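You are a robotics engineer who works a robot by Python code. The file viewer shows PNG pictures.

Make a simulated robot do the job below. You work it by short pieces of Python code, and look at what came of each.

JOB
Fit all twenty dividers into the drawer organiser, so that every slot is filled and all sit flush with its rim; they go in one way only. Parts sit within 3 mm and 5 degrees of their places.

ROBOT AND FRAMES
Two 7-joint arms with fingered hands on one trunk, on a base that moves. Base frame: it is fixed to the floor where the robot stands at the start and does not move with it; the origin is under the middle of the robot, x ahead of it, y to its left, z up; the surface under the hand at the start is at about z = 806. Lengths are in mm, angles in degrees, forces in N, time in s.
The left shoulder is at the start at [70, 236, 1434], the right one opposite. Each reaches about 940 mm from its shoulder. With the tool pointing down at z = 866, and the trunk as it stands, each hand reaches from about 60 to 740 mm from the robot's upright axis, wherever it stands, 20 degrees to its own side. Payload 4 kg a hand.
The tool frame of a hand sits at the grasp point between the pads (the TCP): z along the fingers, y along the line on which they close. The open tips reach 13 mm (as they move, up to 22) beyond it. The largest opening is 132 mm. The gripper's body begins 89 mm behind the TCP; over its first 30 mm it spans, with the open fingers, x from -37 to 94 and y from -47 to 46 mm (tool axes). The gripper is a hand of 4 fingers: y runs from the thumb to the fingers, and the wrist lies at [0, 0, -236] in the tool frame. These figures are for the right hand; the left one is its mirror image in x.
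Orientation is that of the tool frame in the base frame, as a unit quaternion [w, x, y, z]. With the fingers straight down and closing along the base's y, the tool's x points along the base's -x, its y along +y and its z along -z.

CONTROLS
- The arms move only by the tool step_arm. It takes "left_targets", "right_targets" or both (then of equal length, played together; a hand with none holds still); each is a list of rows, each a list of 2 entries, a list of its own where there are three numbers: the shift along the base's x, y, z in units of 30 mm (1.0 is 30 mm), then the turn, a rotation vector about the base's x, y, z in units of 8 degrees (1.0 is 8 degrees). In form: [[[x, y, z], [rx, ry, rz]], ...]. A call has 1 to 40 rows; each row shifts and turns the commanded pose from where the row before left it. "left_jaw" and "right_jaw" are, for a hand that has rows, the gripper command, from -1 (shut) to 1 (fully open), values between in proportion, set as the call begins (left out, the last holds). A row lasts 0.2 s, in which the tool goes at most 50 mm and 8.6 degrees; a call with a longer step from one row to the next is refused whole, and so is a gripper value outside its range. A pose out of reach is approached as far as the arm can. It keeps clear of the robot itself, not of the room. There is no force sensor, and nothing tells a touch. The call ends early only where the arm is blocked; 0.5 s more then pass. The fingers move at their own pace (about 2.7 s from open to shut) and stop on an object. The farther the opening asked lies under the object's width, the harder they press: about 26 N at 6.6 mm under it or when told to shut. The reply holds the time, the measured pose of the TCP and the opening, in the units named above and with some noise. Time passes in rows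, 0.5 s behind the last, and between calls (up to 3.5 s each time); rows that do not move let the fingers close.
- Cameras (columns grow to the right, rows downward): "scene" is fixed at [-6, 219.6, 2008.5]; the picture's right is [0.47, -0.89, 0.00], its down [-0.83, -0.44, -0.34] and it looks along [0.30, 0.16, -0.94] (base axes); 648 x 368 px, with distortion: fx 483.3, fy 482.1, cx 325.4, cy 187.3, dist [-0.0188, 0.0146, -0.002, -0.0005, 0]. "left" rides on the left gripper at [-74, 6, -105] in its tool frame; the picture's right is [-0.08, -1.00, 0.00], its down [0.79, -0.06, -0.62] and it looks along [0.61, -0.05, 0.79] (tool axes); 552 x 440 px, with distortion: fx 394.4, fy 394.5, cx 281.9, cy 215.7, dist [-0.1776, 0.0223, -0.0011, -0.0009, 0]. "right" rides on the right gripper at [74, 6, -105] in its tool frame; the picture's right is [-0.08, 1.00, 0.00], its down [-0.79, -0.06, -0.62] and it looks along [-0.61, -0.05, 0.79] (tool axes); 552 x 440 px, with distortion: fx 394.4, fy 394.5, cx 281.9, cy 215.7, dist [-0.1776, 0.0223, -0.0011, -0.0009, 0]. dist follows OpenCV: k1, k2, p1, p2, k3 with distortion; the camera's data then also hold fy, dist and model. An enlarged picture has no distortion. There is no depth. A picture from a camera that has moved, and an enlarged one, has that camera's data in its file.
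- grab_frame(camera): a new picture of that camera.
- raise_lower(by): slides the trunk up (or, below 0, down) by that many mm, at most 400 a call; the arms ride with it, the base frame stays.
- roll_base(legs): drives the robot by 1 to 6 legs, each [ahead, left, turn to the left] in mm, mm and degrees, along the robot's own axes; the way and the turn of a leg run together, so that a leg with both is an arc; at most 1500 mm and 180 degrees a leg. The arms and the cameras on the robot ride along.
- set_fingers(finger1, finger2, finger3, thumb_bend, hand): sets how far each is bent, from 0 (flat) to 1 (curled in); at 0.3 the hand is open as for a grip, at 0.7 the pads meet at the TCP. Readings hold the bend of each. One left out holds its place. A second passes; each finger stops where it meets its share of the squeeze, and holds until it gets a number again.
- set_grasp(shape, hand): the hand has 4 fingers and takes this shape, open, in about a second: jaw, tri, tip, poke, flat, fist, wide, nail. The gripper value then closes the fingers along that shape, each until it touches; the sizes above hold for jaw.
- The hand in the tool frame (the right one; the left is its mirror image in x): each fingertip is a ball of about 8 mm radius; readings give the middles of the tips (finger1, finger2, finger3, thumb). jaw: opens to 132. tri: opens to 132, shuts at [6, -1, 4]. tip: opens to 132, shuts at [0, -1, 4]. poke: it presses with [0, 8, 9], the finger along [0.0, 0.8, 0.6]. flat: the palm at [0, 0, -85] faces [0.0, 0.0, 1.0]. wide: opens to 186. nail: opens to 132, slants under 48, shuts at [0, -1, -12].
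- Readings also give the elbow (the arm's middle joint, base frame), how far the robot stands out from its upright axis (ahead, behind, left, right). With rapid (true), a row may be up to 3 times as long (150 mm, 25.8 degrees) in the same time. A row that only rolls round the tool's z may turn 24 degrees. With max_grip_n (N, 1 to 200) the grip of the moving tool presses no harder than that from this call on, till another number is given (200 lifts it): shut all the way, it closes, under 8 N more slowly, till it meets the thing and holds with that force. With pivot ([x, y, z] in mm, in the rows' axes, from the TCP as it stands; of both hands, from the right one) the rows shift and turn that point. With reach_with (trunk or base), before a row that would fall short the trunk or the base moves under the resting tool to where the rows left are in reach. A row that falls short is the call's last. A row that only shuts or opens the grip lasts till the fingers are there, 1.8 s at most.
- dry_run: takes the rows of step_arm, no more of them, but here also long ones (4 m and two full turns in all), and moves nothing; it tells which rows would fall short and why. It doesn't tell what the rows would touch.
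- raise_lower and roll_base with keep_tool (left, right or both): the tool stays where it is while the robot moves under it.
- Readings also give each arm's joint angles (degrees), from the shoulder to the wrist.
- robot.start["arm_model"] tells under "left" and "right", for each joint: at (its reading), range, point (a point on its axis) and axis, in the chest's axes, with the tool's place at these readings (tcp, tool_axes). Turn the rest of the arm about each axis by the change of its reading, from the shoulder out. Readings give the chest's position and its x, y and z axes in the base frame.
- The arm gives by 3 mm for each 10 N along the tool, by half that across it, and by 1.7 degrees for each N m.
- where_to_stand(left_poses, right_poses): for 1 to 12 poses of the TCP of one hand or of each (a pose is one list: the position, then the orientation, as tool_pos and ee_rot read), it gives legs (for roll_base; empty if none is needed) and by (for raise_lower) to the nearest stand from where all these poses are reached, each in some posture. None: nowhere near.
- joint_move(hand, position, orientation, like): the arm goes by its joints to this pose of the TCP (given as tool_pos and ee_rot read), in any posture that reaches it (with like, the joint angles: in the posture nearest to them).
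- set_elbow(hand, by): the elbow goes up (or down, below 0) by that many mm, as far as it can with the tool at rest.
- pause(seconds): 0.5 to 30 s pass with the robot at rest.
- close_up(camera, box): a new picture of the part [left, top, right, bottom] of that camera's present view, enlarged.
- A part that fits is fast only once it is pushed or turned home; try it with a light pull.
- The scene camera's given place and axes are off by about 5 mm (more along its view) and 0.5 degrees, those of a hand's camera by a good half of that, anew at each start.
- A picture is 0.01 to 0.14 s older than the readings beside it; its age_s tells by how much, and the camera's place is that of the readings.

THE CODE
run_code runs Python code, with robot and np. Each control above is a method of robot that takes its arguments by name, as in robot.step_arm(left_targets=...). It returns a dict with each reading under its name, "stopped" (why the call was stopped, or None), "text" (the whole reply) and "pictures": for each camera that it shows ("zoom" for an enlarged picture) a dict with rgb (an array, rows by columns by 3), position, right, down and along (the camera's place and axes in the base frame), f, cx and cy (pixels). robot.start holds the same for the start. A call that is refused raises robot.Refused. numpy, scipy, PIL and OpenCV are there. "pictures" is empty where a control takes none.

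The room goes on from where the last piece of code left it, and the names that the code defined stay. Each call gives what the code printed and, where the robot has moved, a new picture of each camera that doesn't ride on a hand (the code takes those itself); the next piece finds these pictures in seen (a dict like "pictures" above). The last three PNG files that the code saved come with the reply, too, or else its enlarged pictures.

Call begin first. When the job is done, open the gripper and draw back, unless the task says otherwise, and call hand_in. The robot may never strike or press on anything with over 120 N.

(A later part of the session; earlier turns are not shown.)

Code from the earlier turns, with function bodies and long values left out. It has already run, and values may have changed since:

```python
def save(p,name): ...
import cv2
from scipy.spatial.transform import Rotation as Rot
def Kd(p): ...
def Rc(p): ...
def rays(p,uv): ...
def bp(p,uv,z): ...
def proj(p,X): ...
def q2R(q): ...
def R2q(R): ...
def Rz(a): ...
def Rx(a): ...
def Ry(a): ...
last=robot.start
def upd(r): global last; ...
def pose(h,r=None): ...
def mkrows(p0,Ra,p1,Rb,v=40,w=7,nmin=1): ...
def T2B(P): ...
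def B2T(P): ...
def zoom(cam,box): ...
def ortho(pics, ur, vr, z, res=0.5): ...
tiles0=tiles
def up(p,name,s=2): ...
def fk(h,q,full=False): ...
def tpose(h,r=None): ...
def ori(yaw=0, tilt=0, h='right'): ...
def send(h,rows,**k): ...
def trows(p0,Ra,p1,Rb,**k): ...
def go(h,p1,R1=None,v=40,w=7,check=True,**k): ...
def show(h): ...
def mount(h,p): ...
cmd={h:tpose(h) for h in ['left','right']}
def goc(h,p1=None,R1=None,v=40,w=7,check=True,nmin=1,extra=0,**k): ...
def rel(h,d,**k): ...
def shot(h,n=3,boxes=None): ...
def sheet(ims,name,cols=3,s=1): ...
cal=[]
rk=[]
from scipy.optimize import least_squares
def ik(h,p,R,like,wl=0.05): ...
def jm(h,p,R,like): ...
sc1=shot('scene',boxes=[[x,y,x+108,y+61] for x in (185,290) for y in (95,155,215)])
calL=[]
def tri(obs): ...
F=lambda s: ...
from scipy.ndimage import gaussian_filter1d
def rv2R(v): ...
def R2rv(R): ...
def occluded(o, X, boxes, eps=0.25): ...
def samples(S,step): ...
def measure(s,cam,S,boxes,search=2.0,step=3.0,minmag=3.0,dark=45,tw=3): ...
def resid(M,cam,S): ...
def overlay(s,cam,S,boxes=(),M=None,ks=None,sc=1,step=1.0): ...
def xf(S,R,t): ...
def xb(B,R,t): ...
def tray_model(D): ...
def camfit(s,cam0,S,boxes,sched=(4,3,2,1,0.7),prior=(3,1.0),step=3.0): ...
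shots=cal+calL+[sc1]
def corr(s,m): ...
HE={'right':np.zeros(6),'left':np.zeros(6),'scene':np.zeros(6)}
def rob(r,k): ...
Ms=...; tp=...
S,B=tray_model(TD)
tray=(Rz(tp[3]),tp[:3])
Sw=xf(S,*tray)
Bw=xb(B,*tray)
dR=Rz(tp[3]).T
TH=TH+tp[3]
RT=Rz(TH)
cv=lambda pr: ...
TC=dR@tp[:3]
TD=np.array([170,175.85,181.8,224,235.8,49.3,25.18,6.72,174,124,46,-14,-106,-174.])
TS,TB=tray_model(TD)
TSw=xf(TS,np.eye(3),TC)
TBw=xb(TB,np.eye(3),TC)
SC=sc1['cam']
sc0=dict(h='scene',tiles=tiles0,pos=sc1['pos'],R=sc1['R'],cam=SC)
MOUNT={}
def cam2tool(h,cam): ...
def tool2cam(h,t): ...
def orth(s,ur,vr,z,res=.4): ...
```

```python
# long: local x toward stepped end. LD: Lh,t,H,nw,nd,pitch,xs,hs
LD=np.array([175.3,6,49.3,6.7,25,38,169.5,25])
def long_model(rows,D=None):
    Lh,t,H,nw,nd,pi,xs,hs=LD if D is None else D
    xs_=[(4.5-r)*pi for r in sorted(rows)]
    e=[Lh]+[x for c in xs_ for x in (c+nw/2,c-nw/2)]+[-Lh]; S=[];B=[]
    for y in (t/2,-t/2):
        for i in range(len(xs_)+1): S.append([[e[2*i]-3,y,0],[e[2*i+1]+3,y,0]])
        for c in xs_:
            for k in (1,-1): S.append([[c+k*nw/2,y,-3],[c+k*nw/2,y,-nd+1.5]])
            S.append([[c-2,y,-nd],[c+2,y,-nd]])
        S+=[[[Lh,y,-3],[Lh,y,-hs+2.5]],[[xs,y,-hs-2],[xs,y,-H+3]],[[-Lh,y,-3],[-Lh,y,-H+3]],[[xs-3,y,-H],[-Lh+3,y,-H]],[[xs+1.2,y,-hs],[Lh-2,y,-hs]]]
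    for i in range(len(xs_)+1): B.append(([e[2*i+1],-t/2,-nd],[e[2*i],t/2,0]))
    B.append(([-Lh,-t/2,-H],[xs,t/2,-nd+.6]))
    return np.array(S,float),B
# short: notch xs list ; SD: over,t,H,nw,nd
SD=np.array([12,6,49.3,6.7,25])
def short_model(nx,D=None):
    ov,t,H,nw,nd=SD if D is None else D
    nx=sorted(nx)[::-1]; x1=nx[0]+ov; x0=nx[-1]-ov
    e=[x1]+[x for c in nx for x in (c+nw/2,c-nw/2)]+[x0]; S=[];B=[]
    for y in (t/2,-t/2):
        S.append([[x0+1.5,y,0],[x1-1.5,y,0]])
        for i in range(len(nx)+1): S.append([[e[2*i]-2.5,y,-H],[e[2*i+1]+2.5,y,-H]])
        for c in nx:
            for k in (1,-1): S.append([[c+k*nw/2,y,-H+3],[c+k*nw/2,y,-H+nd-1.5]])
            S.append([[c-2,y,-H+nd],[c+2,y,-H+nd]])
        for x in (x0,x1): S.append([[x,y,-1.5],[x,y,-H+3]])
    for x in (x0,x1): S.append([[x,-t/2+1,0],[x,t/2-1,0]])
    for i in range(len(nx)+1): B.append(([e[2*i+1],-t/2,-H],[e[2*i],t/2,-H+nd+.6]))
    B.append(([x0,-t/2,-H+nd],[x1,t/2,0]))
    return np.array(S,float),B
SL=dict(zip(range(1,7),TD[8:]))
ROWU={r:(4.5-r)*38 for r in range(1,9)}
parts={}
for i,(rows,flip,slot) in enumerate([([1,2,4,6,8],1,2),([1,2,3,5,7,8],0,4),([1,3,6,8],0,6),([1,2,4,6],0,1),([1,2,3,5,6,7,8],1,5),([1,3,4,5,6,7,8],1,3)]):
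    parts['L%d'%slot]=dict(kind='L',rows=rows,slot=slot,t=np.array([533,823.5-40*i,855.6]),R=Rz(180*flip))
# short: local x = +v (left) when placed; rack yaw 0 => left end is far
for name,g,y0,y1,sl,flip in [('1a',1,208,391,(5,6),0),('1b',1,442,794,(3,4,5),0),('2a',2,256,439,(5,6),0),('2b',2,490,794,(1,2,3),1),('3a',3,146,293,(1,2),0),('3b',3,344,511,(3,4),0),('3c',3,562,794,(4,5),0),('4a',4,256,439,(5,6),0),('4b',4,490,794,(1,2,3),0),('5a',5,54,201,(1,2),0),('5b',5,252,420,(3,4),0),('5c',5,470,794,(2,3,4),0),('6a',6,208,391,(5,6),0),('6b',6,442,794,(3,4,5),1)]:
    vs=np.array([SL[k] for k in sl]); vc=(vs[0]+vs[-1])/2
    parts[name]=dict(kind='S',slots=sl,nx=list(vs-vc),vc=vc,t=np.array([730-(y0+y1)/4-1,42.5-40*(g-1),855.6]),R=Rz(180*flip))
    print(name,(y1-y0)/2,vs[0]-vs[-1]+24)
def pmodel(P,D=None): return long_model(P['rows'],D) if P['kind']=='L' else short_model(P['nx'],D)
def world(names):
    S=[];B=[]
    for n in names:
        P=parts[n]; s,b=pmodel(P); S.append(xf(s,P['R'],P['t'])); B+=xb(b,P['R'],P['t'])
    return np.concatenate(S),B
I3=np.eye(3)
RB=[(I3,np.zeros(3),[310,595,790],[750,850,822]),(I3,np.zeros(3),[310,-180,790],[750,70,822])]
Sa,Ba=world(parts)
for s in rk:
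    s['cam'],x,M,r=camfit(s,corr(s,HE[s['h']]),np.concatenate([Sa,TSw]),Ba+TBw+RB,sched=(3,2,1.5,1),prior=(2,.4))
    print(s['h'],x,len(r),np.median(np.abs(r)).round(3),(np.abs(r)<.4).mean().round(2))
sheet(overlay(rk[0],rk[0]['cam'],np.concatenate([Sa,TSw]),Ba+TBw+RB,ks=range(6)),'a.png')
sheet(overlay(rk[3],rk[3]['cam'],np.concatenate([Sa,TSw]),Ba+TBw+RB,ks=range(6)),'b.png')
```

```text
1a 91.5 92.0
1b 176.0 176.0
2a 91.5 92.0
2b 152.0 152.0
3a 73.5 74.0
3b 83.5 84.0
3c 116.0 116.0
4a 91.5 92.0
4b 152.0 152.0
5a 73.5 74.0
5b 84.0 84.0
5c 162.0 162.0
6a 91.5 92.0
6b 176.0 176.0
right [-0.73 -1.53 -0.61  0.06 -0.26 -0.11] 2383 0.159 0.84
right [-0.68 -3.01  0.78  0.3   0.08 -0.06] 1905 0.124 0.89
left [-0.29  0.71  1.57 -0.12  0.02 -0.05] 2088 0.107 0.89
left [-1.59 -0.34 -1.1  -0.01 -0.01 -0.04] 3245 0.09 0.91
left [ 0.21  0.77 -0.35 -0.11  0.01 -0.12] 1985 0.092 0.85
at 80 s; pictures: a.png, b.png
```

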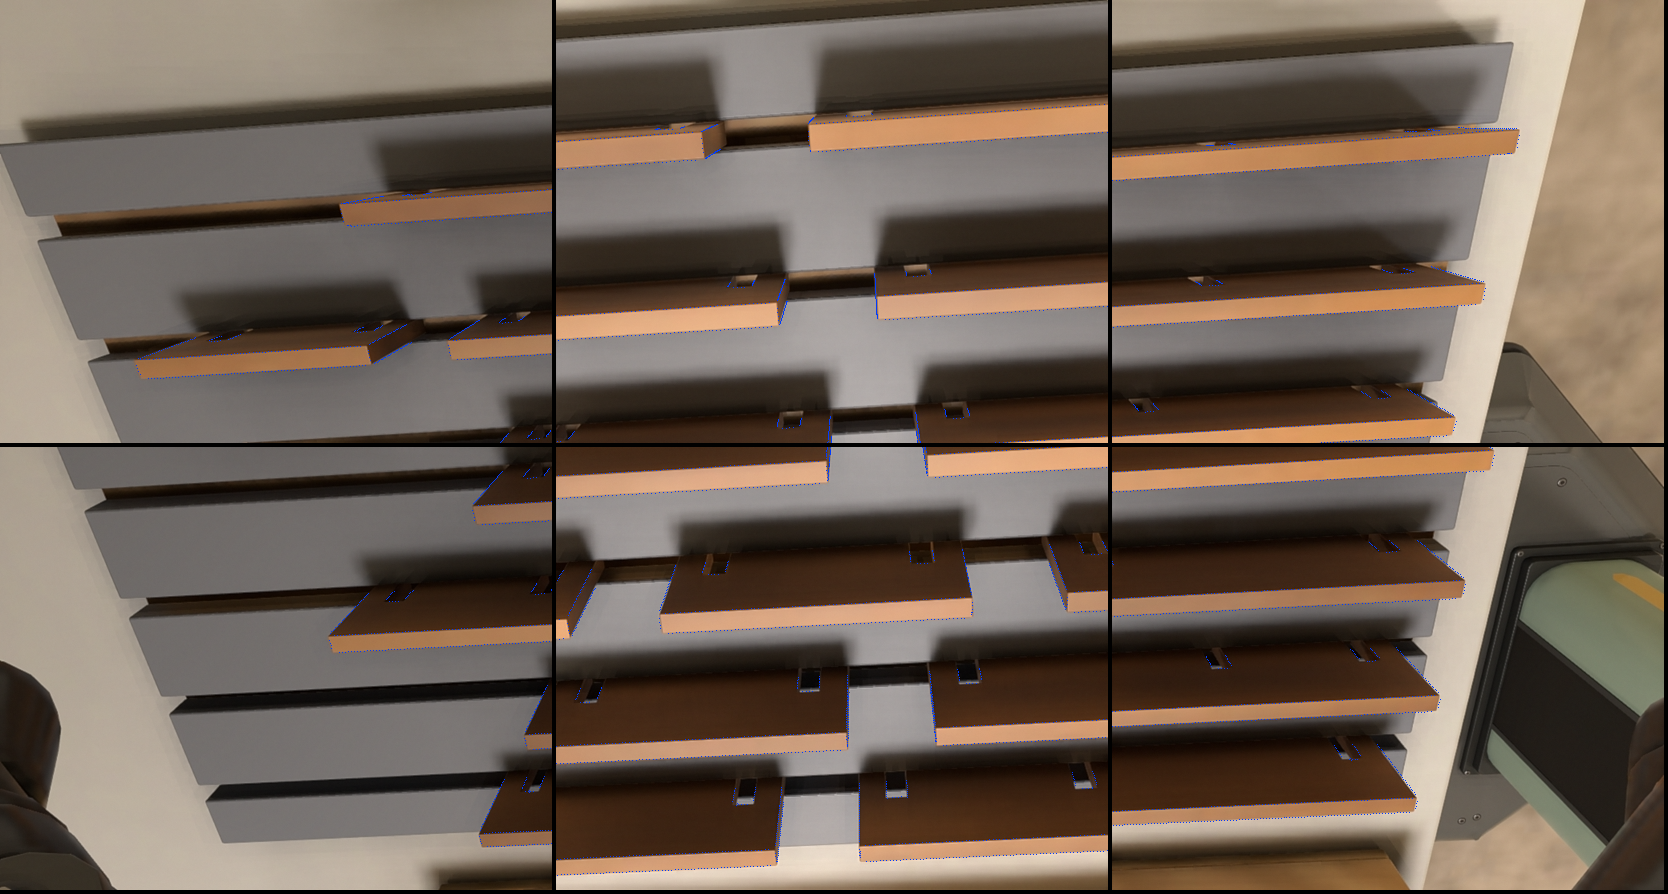

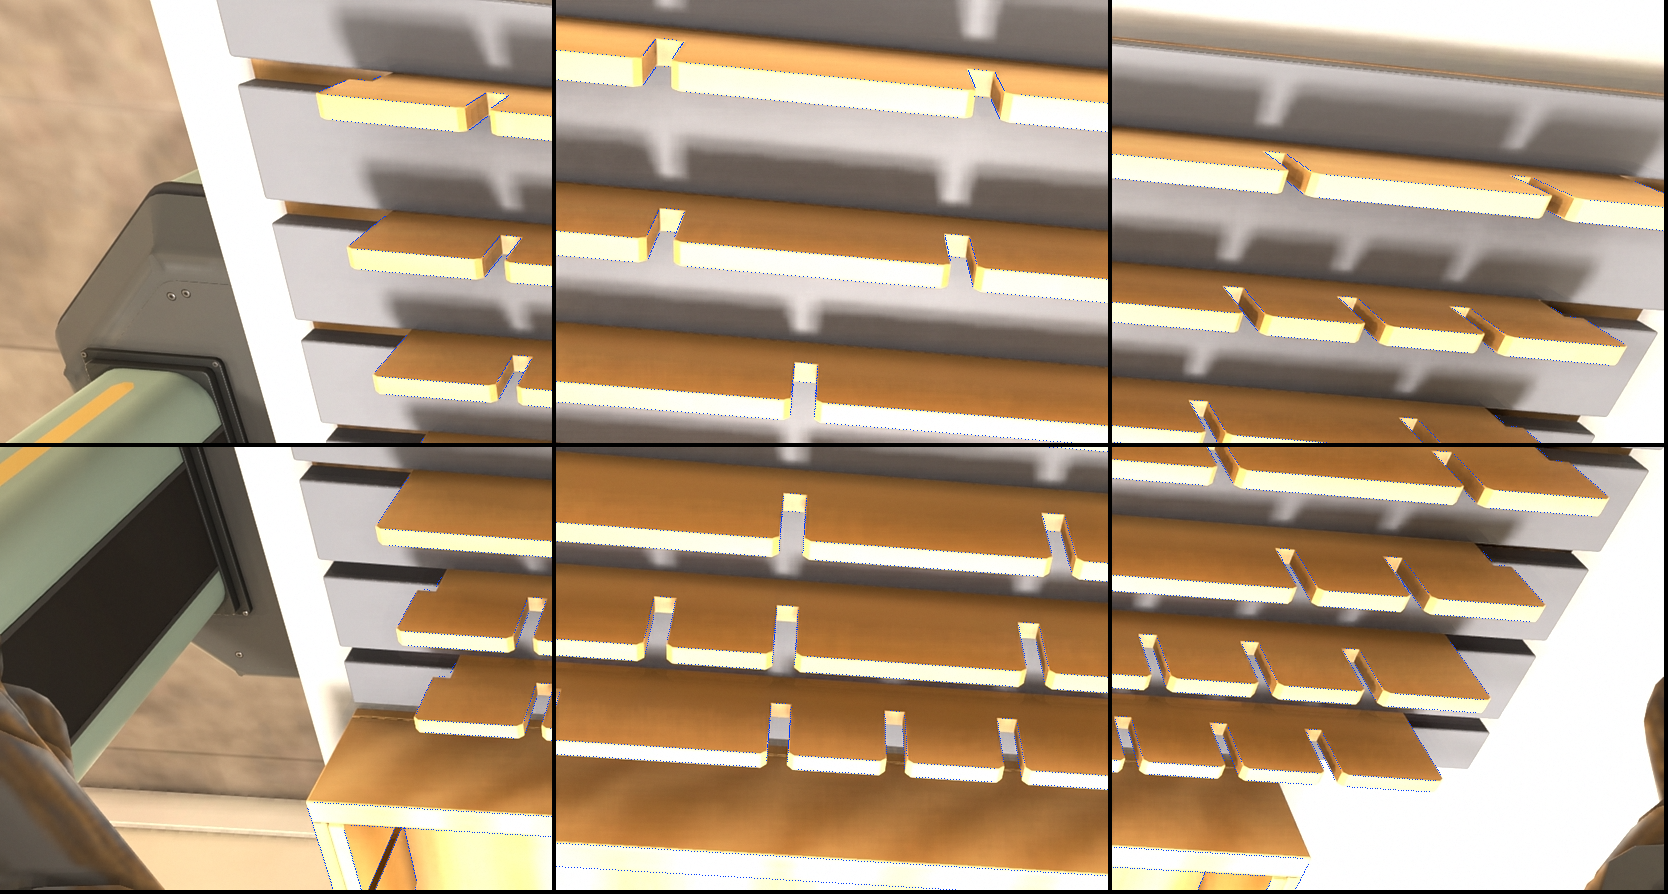

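```python
def refine(kind,shs):
    global LD,SD
    names=[n for n in parts if parts[n]['kind']==kind]
    for se in (1.5,1.0,0.8):
        Sa,Ba=world(names); Sall=np.concatenate([Sa,TSw]); Ms=[measure(s,s['cam'],Sall,Ba+TBw+RB,se,step=4) for s in shs]
        D0=LD if kind=='L' else SD; nd=len(D0); nn=len(names)
        def unp(x):
            D=x[:nd]; T=[parts[n]['t']+[x[nd+2*i],x[nd+2*i+1],x[nd+2*nn]] for i,n in enumerate(names)]; y=x[nd+2*nn+1:]
            return D,T,[(s['cam'][0]+y[6*i:6*i+3],rv2R(y[6*i+3:6*i+6])@s['cam'][1]) for i,s in enumerate(shs)]
        def f(x):
            D,T,cams=unp(x); S=np.concatenate([xf(pmodel(parts[n],D)[0],parts[n]['R'],t) for n,t in zip(names,T)]+[TSw]); o=[(D-D0)/2]
            for s,M,c in zip(shs,Ms,cams):
                o.append(rob(resid(M,c,S),.15)*.5); c0=SC if s['h']=='scene' else corr(s,HE[s['h']])
                o+=[(c[0]-c0[0])/.5,R2rv(c[1]@c0[1].T)/.07]
            return np.concatenate(o)
        x=least_squares(f,np.r_[D0,np.zeros(2*nn+1+6*len(shs))],method='lm').x
        D,T,cams=unp(x)
        if kind=='L': LD=D
        else: SD=D
        for n,t in zip(names,T): parts[n]['t']=t
        for s,c in zip(shs,cams): s['cam']=c
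    print(D)
    for n in names: print(n,parts[n]['t'])
    for s in shs:
        c0=SC if s['h']=='scene' else corr(s,HE[s['h']]); print(s['cam'][0]-c0[0],R2rv(s['cam'][1]@c0[1].T))
refine('L',[sc0]+rk[2:]); sc0['cam']=SC
refine('S',[sc0]+rk[:2]); sc0['cam']=SC
```

```text
[175.14   6.02  49.32   7.1   24.98  37.97 168.79  24.38]
L2 [532.82 822.87 855.98]
L4 [532.81 782.93 855.98]
L6 [532.81 742.96 855.98]
L1 [532.83 702.97 855.98]
L5 [532.84 663.   855.98]
L3 [532.84 623.05 855.98]
[-0.25 -0.36 -0.27] [ 0.01 -0.02  0.02]
[-0.73 -0.53  1.21] [ 0.01 -0.08 -0.06]
[-1.85 -1.14 -0.83] [ 0.02 -0.04 -0.04]
[-0.11 -0.19 -0.27] [-0.04 -0.02 -0.13]
[11.83  5.79 49.32  6.95 24.58]
1a [579.78  43.25 855.92]
1b [420.88  43.29 855.92]
2a [555.8    3.28 855.92]
2b [408.85   3.32 855.92]
3a [619.76 -36.69 855.92]
3b [515.75 -36.71 855.92]
3c [390.87 -36.69 855.92]
4a [555.77 -76.71 855.92]
4b [408.84 -76.68 855.92]
5a [ 665.76 -116.7   855.92]
5b [ 561.76 -116.71  855.92]
5c [ 413.85 -116.67  855.92]
6a [ 579.67 -156.7   855.92]
6b [ 420.82 -156.66  855.92]
[-0.1  -0.21 -0.2 ] [ 0.   -0.01  0.02]
[ 1.15 -0.48 -0.52] [ 0.04 -0.06 -0.05]
[-0.11 -0.35  0.32] [-0.03  0.02 -0.07]
at 80 s; pictures: none, as the robot has not moved
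```

```python
def jaw(h,w,n=None,**k):
    j=float(np.clip(w/66.-1,-1,1))
    if n is None: n=int(np.ceil(abs(last[h+'_grip_width']-w)/132*2.7/0.2))+1
    return upd(robot.step_arm(**{h+'_targets':[[[0,0,0],[0,0,0]]]*n,h+'_jaw':j},**k))
upd(robot.set_grasp(shape='jaw',hand='left'))
goc('left',[490,480,1000],ori(90,0,'left'))
jaw('left',26); print(last['left_grip_width'],last['left_fingertips'],last['left_bend'])
goc('right',[490,150,1000],ori(90,-25)); show('right'); show('left')
p=robot.grab_frame(camera='right')['pictures']['right']; up(p,'a.png')
uv=proj(p,T2B([490,480,1030]))[0]; print(uv)
up(zoom('right',[uv[0]-110,uv[1]-88,uv[0]+110,uv[1]+88]),'b.png')
up(robot.grab_frame(camera='left')['pictures']['left'],'c.png')
```

```text
26.2 [[-22.7, 20.0, 5.8], [0.7, 20.2, 5.2], [23.8, 20.3, 5.9], [-0.2, -22.5, 2.1]] [0.63, 0.63, 0.63, 0.62]
right [489.97 148.82 999.8 ] [  0.3  -24.97  90.22] w 184.9 q [95.9, 50.4, -125.9, 104.0, -39.0, 12.0, -37.3] elb [ 307.81 -148.07 1437.4 ]
left [ 490.6   480.99 1000.2 ] [ 0.    0.   89.84] w 26.2 q [85.2, 31.1, -104.6, 100.3, -73.8, -7.2, -21.4] elb [ 376.4   727.72 1395.7 ]
[302.77 375.45]
Traceback (most recent call last):
  File "code23", line 12, in <module>
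    up(zoom('right',[uv[0]-110,uv[1]-88,uv[0]+110,uv[1]+88]),'b.png')
       ~~~~^^^^^^^^^^^^^^^^^^^^^^^^^^^^^^^^^^^^^^^^^^^^^^^^^
  File "code5", line 9, in zoom
    return robot.close_up(camera=cam,box=[int(b) for b in box])['pictures']['zoom']
           ~~~~~~~~~~~~~~^^^^^^^^^^^^^^^^^^^^^^^^^^^^^^^^^^^^^^
Refused: 463 is not a number from 0 to 440
at 93 s; pictures: scene, a.png
```

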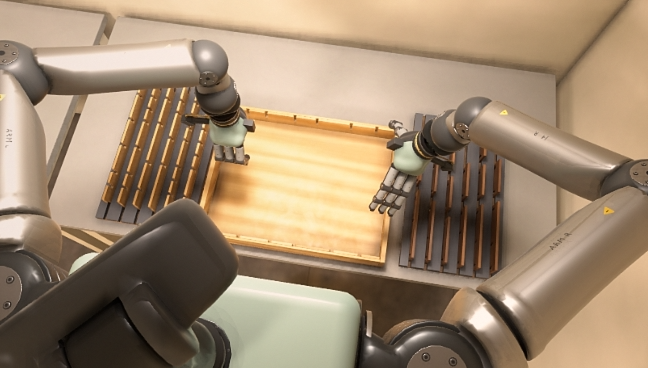

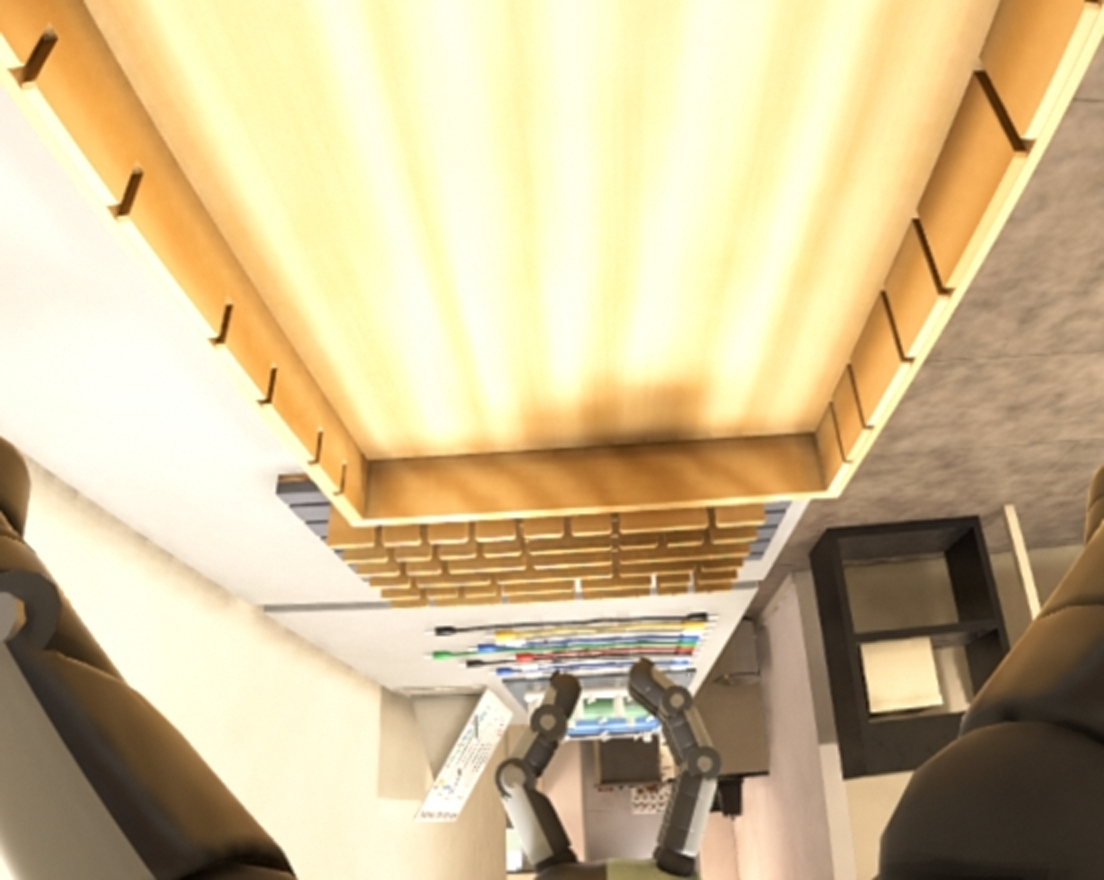

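```python
def box_at(h,uv,k):
    W,H=(648,368) if h=='scene' else (552,440); w,hh=int(round(W/k)),int(round(H/k))
    x=int(np.clip(round(uv[0]-w/2),0,W-w)); y=int(np.clip(round(uv[1]-hh/2),0,H-hh)); return [x,y,x+w,y+hh]
def shot_at(h,Xs,k=4):
    full=robot.grab_frame(camera=h)['pictures'][h]
    s=dict(h=h,full=full,pos=RT.T@np.array(full['position']),R=RT.T@Rc(full),read=last)
    s['cam']=SC if h=='scene' else corr(s,HE[h])
    if h!='scene': s.update(tool=tpose(h),cmd=cmd[h])
    ks=k if np.ndim(k) else [k]*len(Xs)
    s['tiles']=[zoom(h,box_at(h,uv,kk)) for uv,kk in zip(proj(full,T2B(np.array(Xs,float))),ks)]
    return s
def vplane(s,v,ur,zr,res=.2,axis='v'):
    us=np.arange(ur[0],ur[1],res); zs=np.arange(zr[1],zr[0],-res); U,Z=np.meshgrid(us,zs)
    X=np.c_[U.ravel(),np.full(U.size,v),Z.ravel()] if axis=='v' else np.c_[np.full(U.size,v),U.ravel(),Z.ravel()]
    c=(X-s['cam'][0])@s['cam'][1]; out=np.zeros(U.shape+(3,),np.uint8)
    for p in s['tiles']:
        uv=(c[:,:2]/c[:,2:]*p['f']+[p['cx'],p['cy']]).astype(np.float32); H,W=p['rgb'].shape[:2]
        im=cv2.remap(np.array(p['rgb']).astype(np.uint8),uv[:,0].reshape(U.shape),uv[:,1].reshape(U.shape),cv2.INTER_LINEAR)
        m=((uv[:,0]>0)&(uv[:,0]<W-1)&(uv[:,1]>0)&(uv[:,1]<H-1)).reshape(U.shape); out[m]=im[m]
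    return out
def grid(im,d):
    im=im.copy(); im[::d]=im[::d]//2+np.array([0,60,127],np.uint8); im[:,::d]=im[:,::d]//2+np.array([0,60,127],np.uint8); return im
ims=[]
for w in (26,14,0):
    jaw('left',w); print(last['left_grip_width'],last['left_fingertips'])
    s=shot_at('right',[[490,480,1030]],4)
    ims.append(grid(vplane(s,460,[430,550],[980,1080],.2),50))
sheet(ims,'a.png')
up(robot.grab_frame(camera='left')['pictures']['left'],'c.png')
```

```text
26.2 [[-22.7, 20.0, 5.8], [0.7, 20.2, 5.2], [23.8, 20.3, 5.9], [-0.2, -22.5, 2.1]]
13.5 [[-22.9, 14.6, 5.6], [-0.2, 14.8, 4.8], [23.7, 15.5, 4.8], [0.6, -15.9, 2.0]]
0.1 [[-23.0, -8.1, -0.3], [0.2, 10.6, 7.1], [22.9, -8.0, -1.4], [0.0, 0.3, 0.8]]
at 99 s; pictures: scene, a.png, c.png
```

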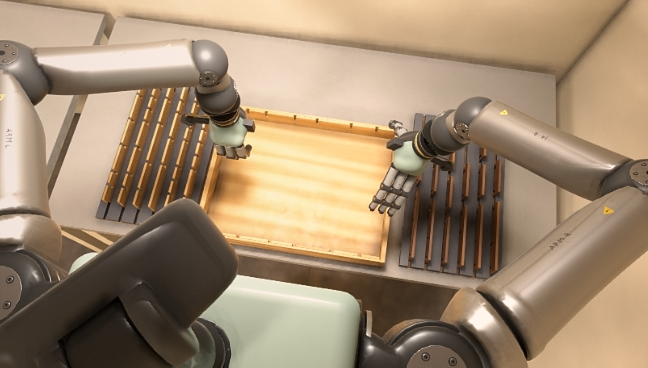

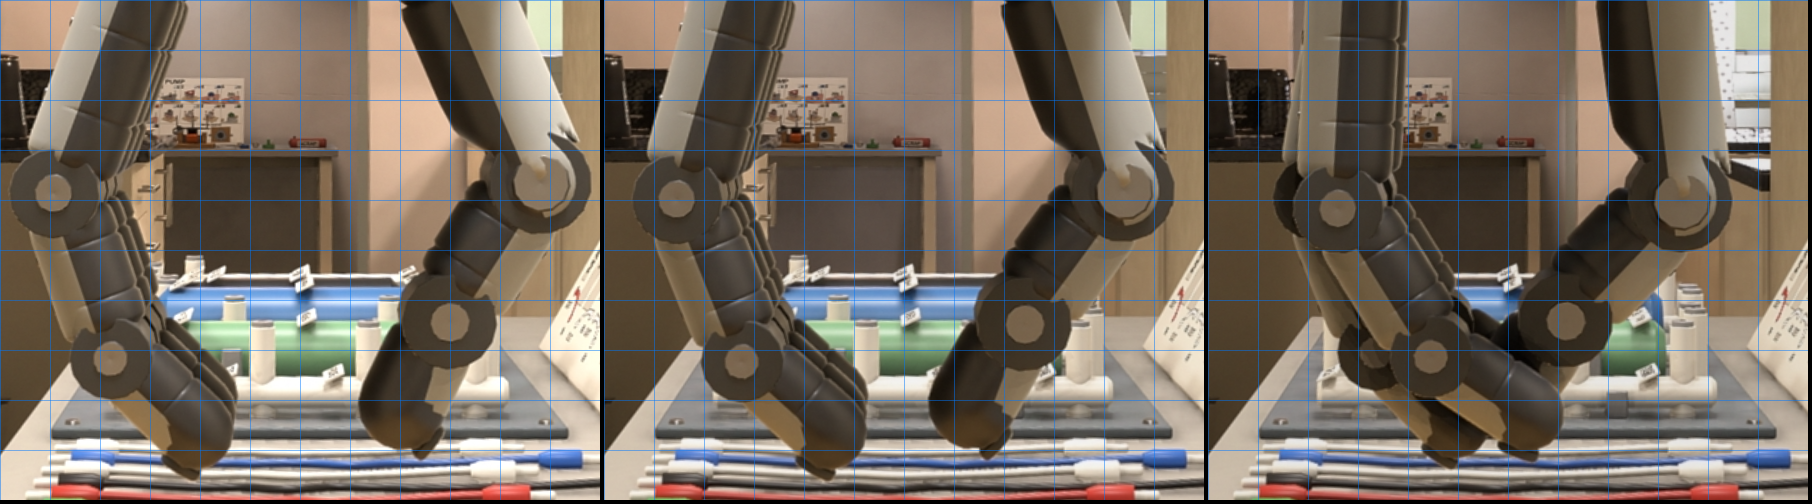

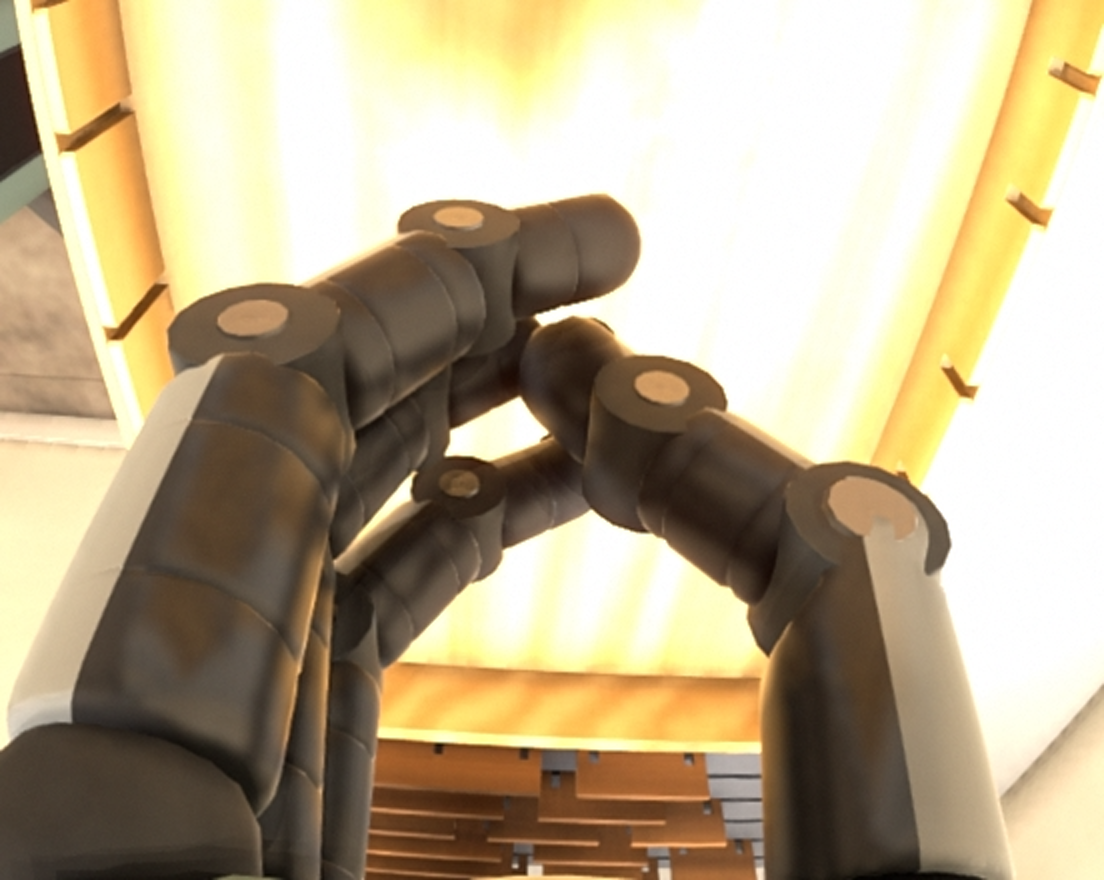

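```python
def est(h):
    full=robot.grab_frame(camera=h)['pictures'][h]
    t=cam2tool(h,corr(dict(pos=RT.T@np.array(full['position']),R=RT.T@Rc(full)),HE[h])); p,R=tpose(h)
    return 0.7*t[0]+0.3*p,t[1]
def shift(h,d,dR=None,**k):
    return goc(h,cmd[h][0]+np.array(d,float),cmd[h][1] if dR is None else dR@cmd[h][1],**k)
def reach(h,p,R,v=40,fix=True,**k):
    p=np.array(p,float); a,A=est(h)
    shift(h,p-a,R@A.T,v=v,extra=1,**k)
    if fix:
        a,A=est(h); shift(h,p-a,R@A.T,extra=1)
    a,A=est(h); return a-p,R2rv(A@R.T)
jaw('left',18)
goc('left',[520,623,960],ori(180,0,'left'))
P=parts['L3']; gp=P['t']+P['R']@[11,0,0]
print(gp,reach('left',gp+[0,0,30],ori(180,0,'left')))
show('left'); print(last['left_fingertips'])
goc('right',[490,300,960],ori(90,-25)); show('right')
up(robot.grab_frame(camera='left')['pictures']['left'],'a.png')
up(robot.grab_frame(camera='right')['pictures']['right'],'b.png')
```

```text
[521.84 623.05 855.98] (array([ 0.19,  0.67, -0.68]), array([-0.01,  0.28, -0.07]))
left [522.42 622.68 885.3 ] [ -0.04  -0.23 179.91] w 17.2 q [70.8, 41.5, -102.6, 81.0, -62.6, -10.3, 38.4] elb [ 328.1   782.76 1334.1 ]
[[-22.7, 16.9, 4.8], [-0.4, 16.8, 6.1], [23.2, 16.8, 5.6], [0.0, -18.9, 4.3]]
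right [489.92 299.22 957.  ] [  0.25 -24.86  90.14] w 184.9 q [85.2, 30.1, -119.8, 97.5, -35.9, 2.4, -25.0] elb [ 376.22  -46.88 1393.9 ]
at 109 s; pictures: scene, a.png, b.png
```

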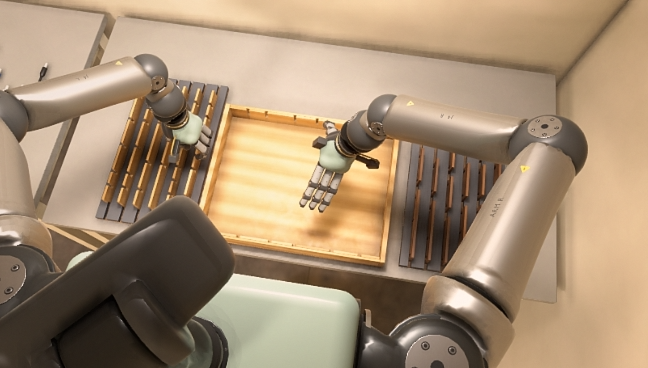

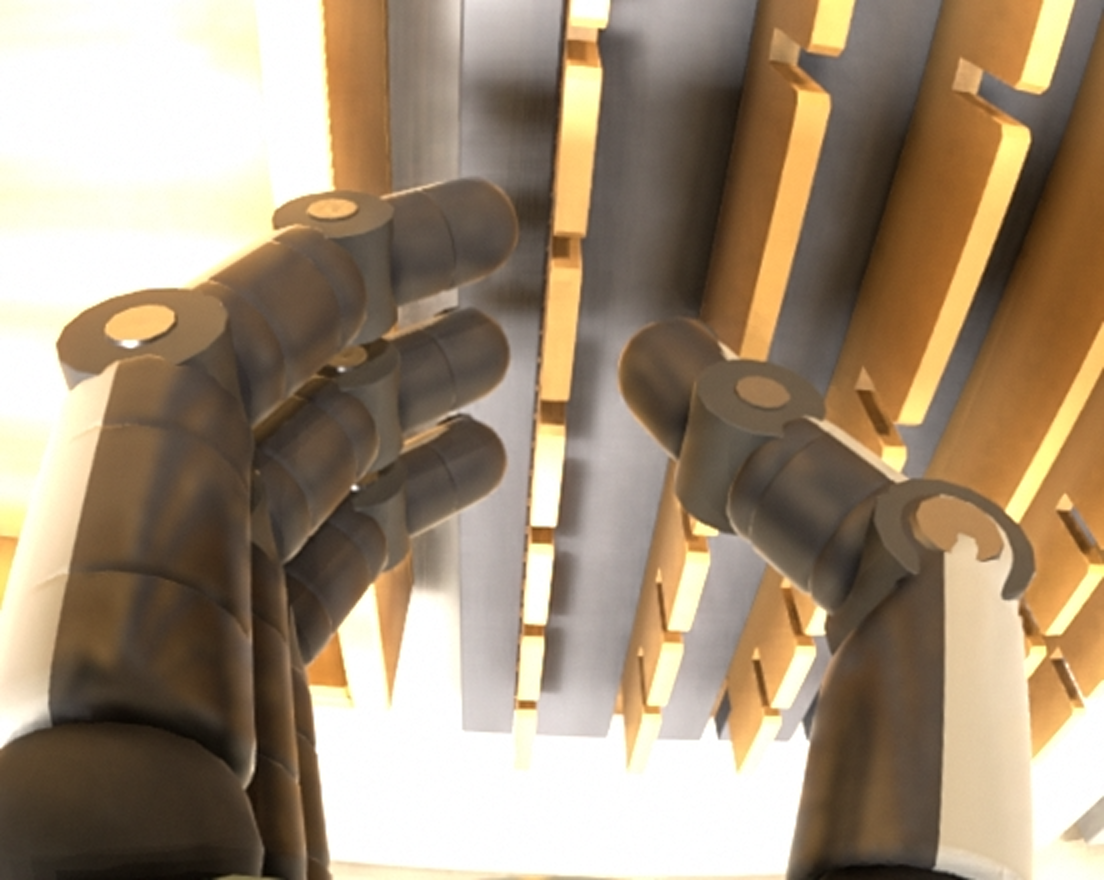

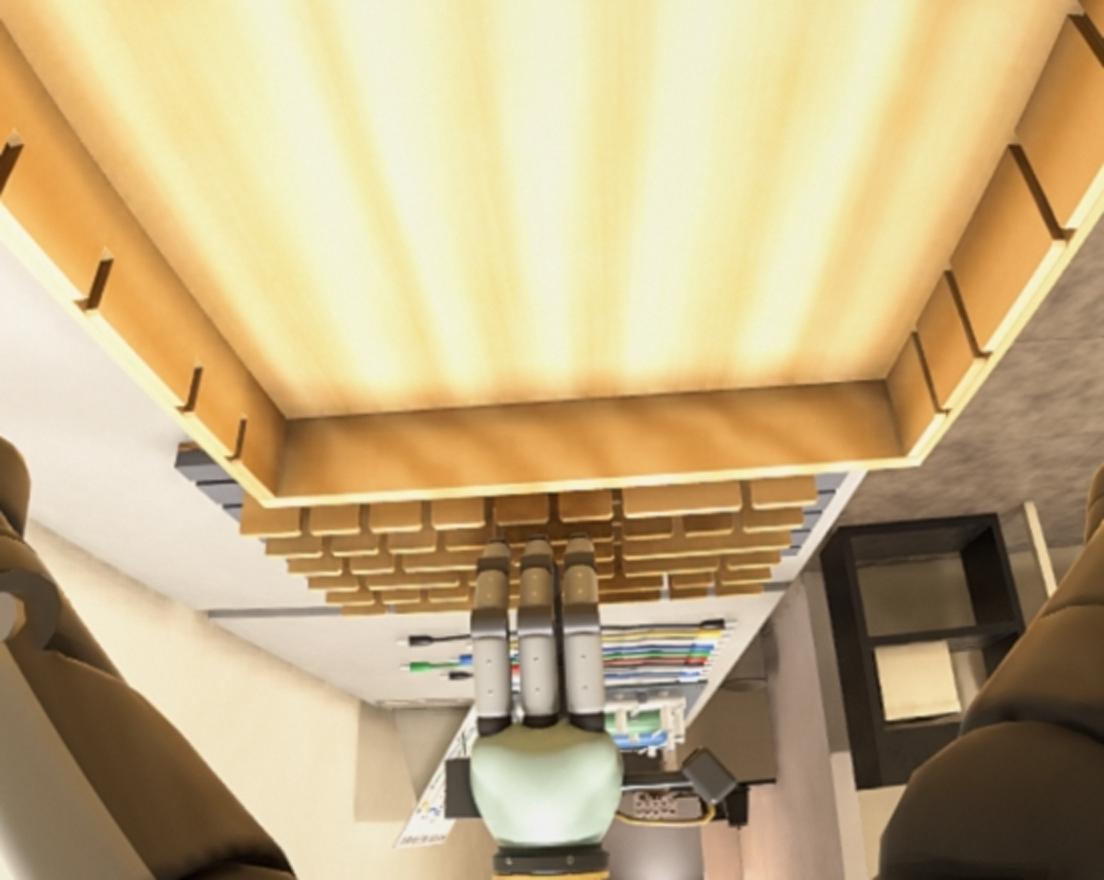

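```python
jaw('left',14)
shift('left',[0,-0.3,-34.3],v=12,extra=1); print(est('left')[0],last['left_fingertips'])
jaw('left',0,n=6); print(last['text'])
s=shot_at('left',[gp],2.5); up(s['tiles'][0],'a.png')
```

```text
[521.09 624.62 851.79] [[-23.2, 15.1, 5.4], [0.4, 15.1, 4.8], [23.4, 14.7, 4.9], [0.1, -15.8, 3.4]]
clock: 112.7
left_tool_pos: [300.0, 755.9, 851.9]
left_ee_rot: [0.0, 0.987, 0.159, 0.0]
left_grip_width: 2.2
left_shape: jaw
left_bend: [0.7, 0.7, 0.7, 0.7]
left_fingertips: [[-21.8, 8.8, 5.2], [0.3, 8.9, 5.2], [22.6, 9.3, 5.1], [0.1, -9.7, 3.1]]
left_joint angles: [67.1, 39.0, -103.4, 75.7, -58.4, -10.7, 35.6]
left_elbow: [70.0, 834.4, 1317.1]
right_tool_pos: [370.5, 438.9, 957.5]
right_ee_rot: [-0.124, 0.793, -0.57, -0.176]
right_grip_width: 184.9
right_shape: wide
right_bend: [0.03, 0.03, 0.03, 0.0]
right_fingertips: [[22.3, 101.2, -11.7], [-0.5, 100.5, -11.8], [-22.9, 100.5, -11.7], [-0.1, -102.7, -16.3]]
right_joint angles: [85.3, 30.1, -119.8, 97.6, -35.8, 2.4, -25.0]
right_elbow: [373.5, 76.1, 1397.0]
left joints allow a turn about the tool's z of: [230.0, -150.0]
trunk travel left (down, up): [-914.0, 26.0]
robot x, y, heading: [-111.9, 322.5, 18.6]
stands out: [609.0, 288.0, 508.0, 466.0]
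chest position: [-106.4, 322.9, 1435.0]
chest axes: [[0.9482, 0.3175, -0.004], [-0.3175, 0.9483, -0.0004], [0.0037, 0.0017, 1.0]]
at 113 s; pictures: scene, a.png
```

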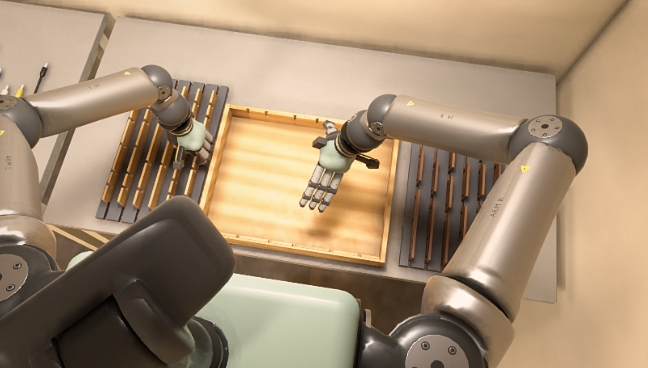

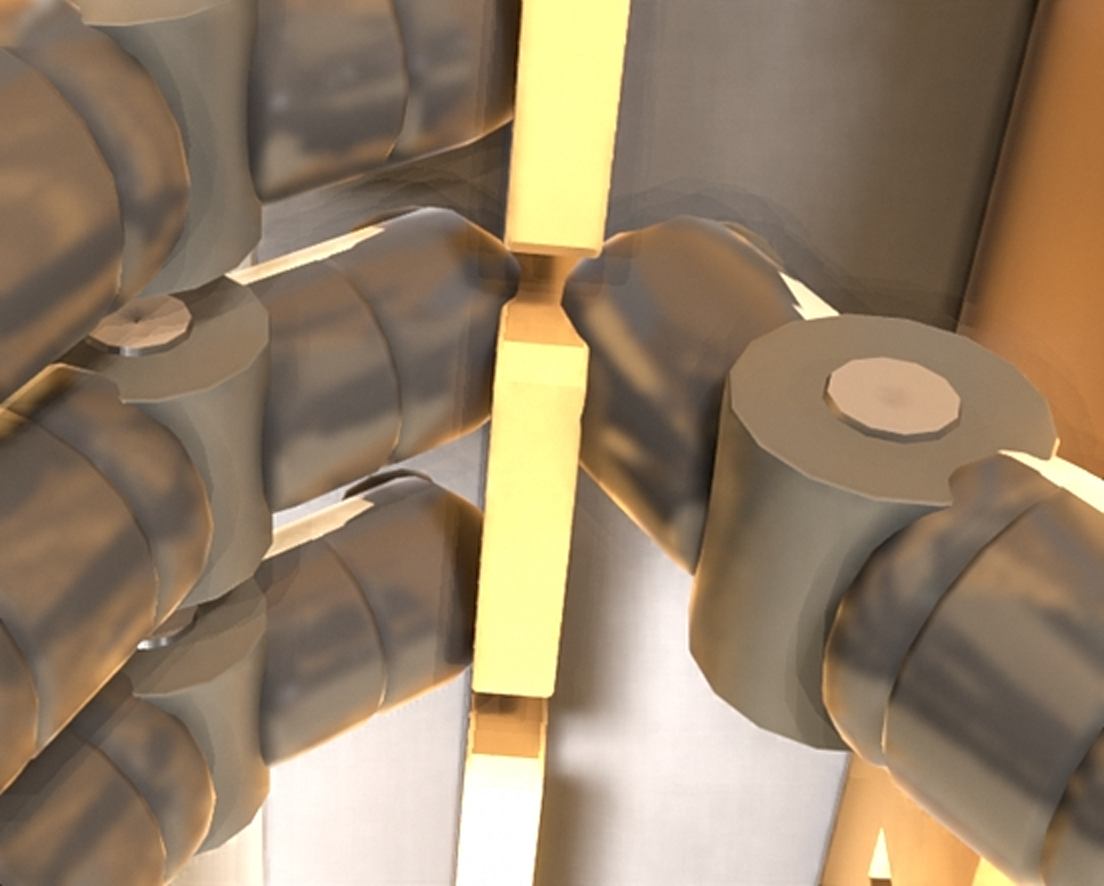

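```python
HB=[([-33,4.5,-16],[33,36,14]),([-33,22,-52],[33,52,-8]),([-33,21,-95],[33,50,-40]),([-11,-30,-24],[11,-4.5,11]),([-12,-50,-52],[12,-14,-10]),([-12,-50,-95],[12,-19,-40]),([-40,-46,-240],[40,46,-89])]
held={}
def grasped(h,n):
    t,R=est(h); P=parts[n]; held[h]=dict(n=n,R=R.T@P['R'],t=R.T@(P['t']-t))
def partpose(h,tool): G=held[h]; return tool[0]+tool[1]@G['t'],tool[1]@G['R']
def static(excl=(),near=None):
    names=[n for n in parts if n not in excl]
    S,B=world(names); return np.concatenate([TSw,S]),TBw+B+RB
def partfit(n,shs,p0,boxes,sched=(3,2,1.2,0.7,0.5),prior=(2,3),step=2.0,piv=None):
    S,B=pmodel(parts[n]); x=np.zeros(6)
    def ps(x): return p0[0]+x[:3],rv2R(x[3:])@p0[1]
    for se in sched:
        t,R=ps(x); Sw=xf(S,R,t); Bw=xb(B,R,t)+boxes
        Ms=[measure(s,s['cam'],Sw,Bw,se,step=step,dark=30) for s in shs]
        def f(x):
            t,R=ps(x); Sw=xf(S,R,t)
            return np.concatenate([rob(resid(M,s['cam'],Sw),max(se/5,.12))*.5 for s,M in zip(shs,Ms)]+[x[:3]/prior[0],x[3:]/prior[1]])
        sol=least_squares(f,x,method='lm'); x=sol.x
    t,R=ps(x); Sw=xf(S,R,t); rs=[resid(M,s['cam'],Sw) for s,M in zip(shs,Ms)]
    sd=np.sqrt(np.diag(np.linalg.inv(sol.jac.T@sol.jac)))
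    return (t,R),x,[(len(r),round(float((np.abs(r)<.25).mean()),2) if len(r) else 0) for r in rs],sd
def locate(h,shs,verbose=True,**k):
    n=held[h]['n']; own=[s for s in shs if s['h']==h][0]
    tool=cam2tool(h,own['cam']); t,R=partpose(h,tool)
    S,B=static([n]); hb=xb(HB,tool[1],tool[0]); pb=[(R,t,np.array(lo)-1.5,np.array(hi)+1.5) for lo,hi in pmodel(parts[n])[1]]
    for s in shs:
        s['cam'],x,M,r=camfit(s,s['cam'],S,B+hb+pb,sched=(2.5,1.5,1,.6),prior=(.6,.12))
        if verbose: print(' cam',s['h'],x,len(r),(np.abs(r)<.25).mean().round(2))
    tool=cam2tool(h,own['cam']); hb=xb(HB,tool[1],tool[0])
    pp,x,q,sd=partfit(n,shs,partpose(h,tool),B+hb,**k)
    held[h].update(R=tool[1].T@pp[1],t=tool[1].T@(pp[0]-tool[0]))
    if verbose: print(' part dx',x,q,'sd',sd); print(' part at',pp[0]-TC,Rot.from_matrix(pp[1]).as_euler('xyz',degrees=True),'in hand',held[h]['t'])
    Sp,Bp=pmodel(parts[n]); locate.dbg=(np.concatenate([S,xf(Sp,pp[1],pp[0])]),B+hb+xb(Bp,pp[1],pp[0]))
    return pp,tool
def dbg(shs,name='a.png',cols=3,ks=None):
    ims=[]
    for s in shs: ims+=[i[::-1,::-1] if s['h']!='scene' else i for i in overlay(s,s['cam'],*locate.dbg,ks=ks)]
    sheet(ims,name,cols)
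grasped('left','L3'); print(held)
shift('left',[0,0,25],v=6); shift('left',[0,0,55],v=20,extra=1)
print(last['left_grip_width'],last['left_fingertips'])
t,R=partpose('left',est('left'))
sL=shot_at('left',[t+[0,0,-10],t+[80,0,-10],t+[170,0,-20]],2.5)
sR=shot_at('right',[t+[-130,0,-55],t+[0,0,-55],t+[130,0,-55]],3.5)
pp,tool=locate('left',[sL,sR],sched=(5,3,2,1.2,.7,.5))
dbg([sL,sR])
```

```text
{'left': {'n': 'L3', 'R': array([[-1.,  0.,  0.],
       [ 0.,  1., -0.],
       [-0., -0., -1.]]), 't': array([10.05,  0.12, -4.12])}}
2.2 [[-21.8, 8.8, 5.2], [0.3, 8.9, 5.2], [22.6, 9.3, 5.1], [0.1, -9.7, 3.1]]
 cam left [-0.25 -0.53  0.16 -0.09 -0.06 -0.03] 155 0.88
 cam right [-0.21  1.23  0.99 -0.05  0.03 -0.16] 1169 0.72
 part dx [-0.11 -0.91  1.12  1.11  0.2  -0.15] [(438, 0.89), (769, 0.65)] sd [0.03 0.02 0.02 0.05 0.01 0.02]
 part at [ 42.22 279.14  81.58] [ -0.96  -0.07 179.86] in hand [ 9.95  1.03 -5.24]
at 115 s; pictures: scene, a.png
```

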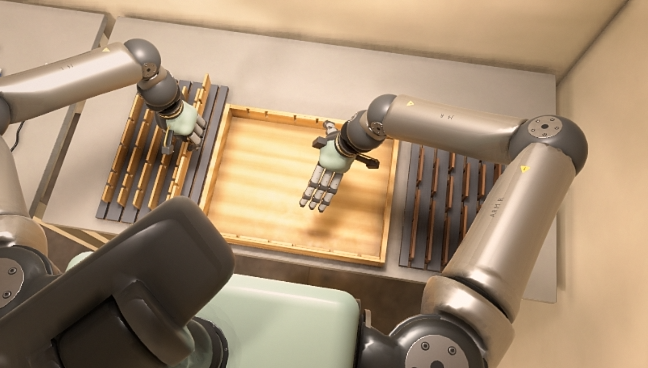

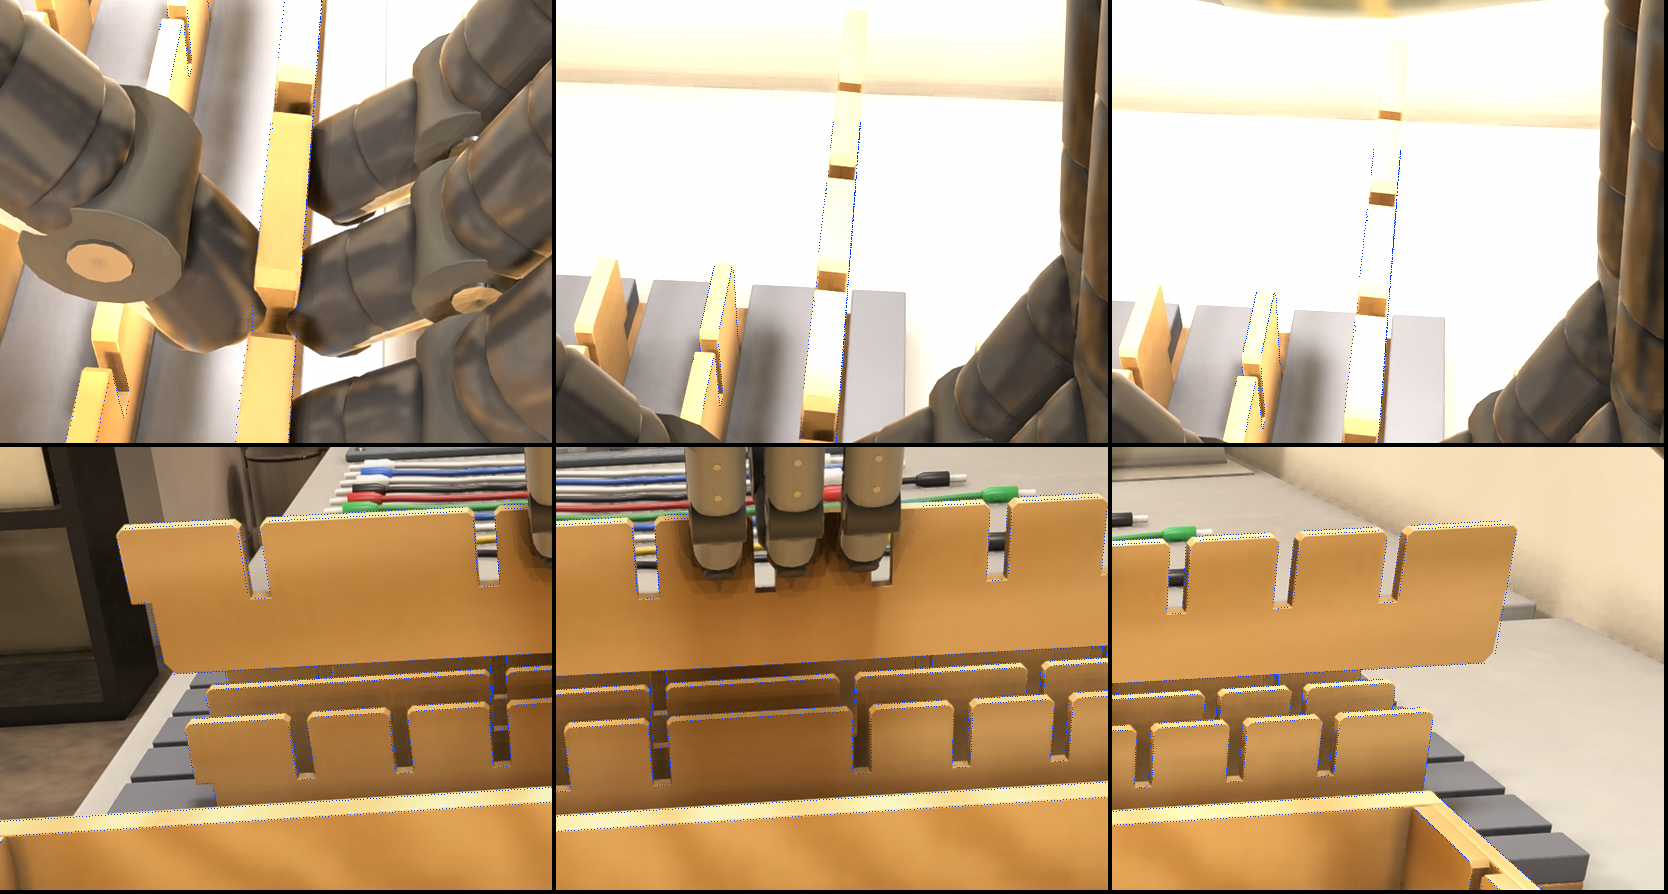

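```python
def tool_for(h,t,R):
    G=held[h]; Rt=R@G['R'].T; return np.array(t,float)-Rt@G['t'],Rt
goc('right',[490,110,960],ori(90,-25)); show('right')
goc('left',[500,560,960],ori(180,0,'left'),v=25)
goc('left',[500,500,960],ori(90,0,'left'),v=25,w=5)
goc('left',[500,420,960],ori(0,0,'left'),v=25,w=5)
tgt=TC+[0,SL[3],0]
print(reach('left',*tool_for('left',tgt+[0,0,49.3+10],I3),v=15)); show('left')
def lookL(tgt,z):
    sL=shot_at('left',[tgt+[-15,0,z],tgt+[-165,0,z/2-5],tgt+[-170,70,-25],tgt+[-170,-70,-25]],[2.5,3.5,3,3])
    sR=shot_at('right',[tgt+[-140,0,z/2-20],tgt+[0,0,z/2-10],tgt+[140,0,z/2-20]],3)
    return [sL,sR]
shs=lookL(tgt,59)
pp,tool=locate('left',shs)
dbg(shs,cols=4)
```

```text
right [488.77 107.49 957.9 ] [  0.28 -24.95  90.29] w 184.9 q [88.8, 53.1, -124.3, 97.7, -37.9, 13.0, -45.7] elb [ 295.17 -159.15 1413.7 ]
(array([ 1.29, -1.13, -0.05]), array([ 0.2 ,  0.03, -0.09]))
left [502.97 389.2  909.3 ] [ 1.35  0.48 -0.08] w 2.1 q [85.4, 7.9, -124.4, 81.9, -55.9, -0.1, -104.7] elb [ 411.8   598.03 1389.3 ]
 cam left [-1.8   0.   -0.98  0.03  0.05 -0.01] 198 0.99
 cam right [ 0.57  0.34 -0.05  0.03  0.   -0.05] 1780 0.59
 part dx [-0.17 -0.28  0.15 -0.1  -0.18  0.12] [(596, 0.93), (829, 0.52)] sd [0.03 0.03 0.02 0.04 0.01 0.02]
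 part at [-0.88 44.01 58.62] [ 0.13 -0.09  0.02] in hand [10.12  0.76 -5.39]
at 129 s; pictures: scene
```

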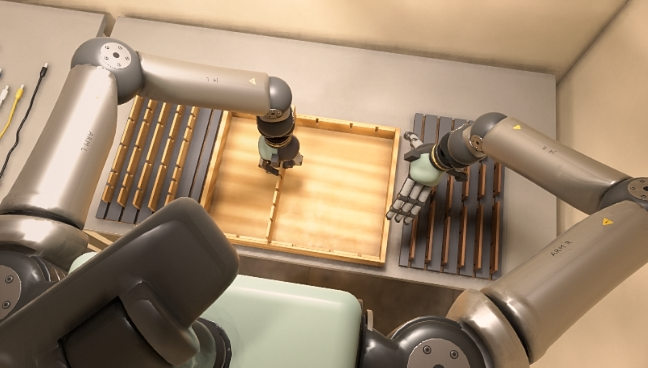

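```python
dbg(shs[:1],'a.png',cols=2)
ims=[i[::-1,::-1] for i in overlay(shs[1],shs[1]['cam'],*locate.dbg,sc=2,step=2)]
sheet(ims[:1],'b.png',1);sheet(ims[2:],'c.png',1)
```

```text
at 129 s; pictures: a.png, b.png, c.png
```

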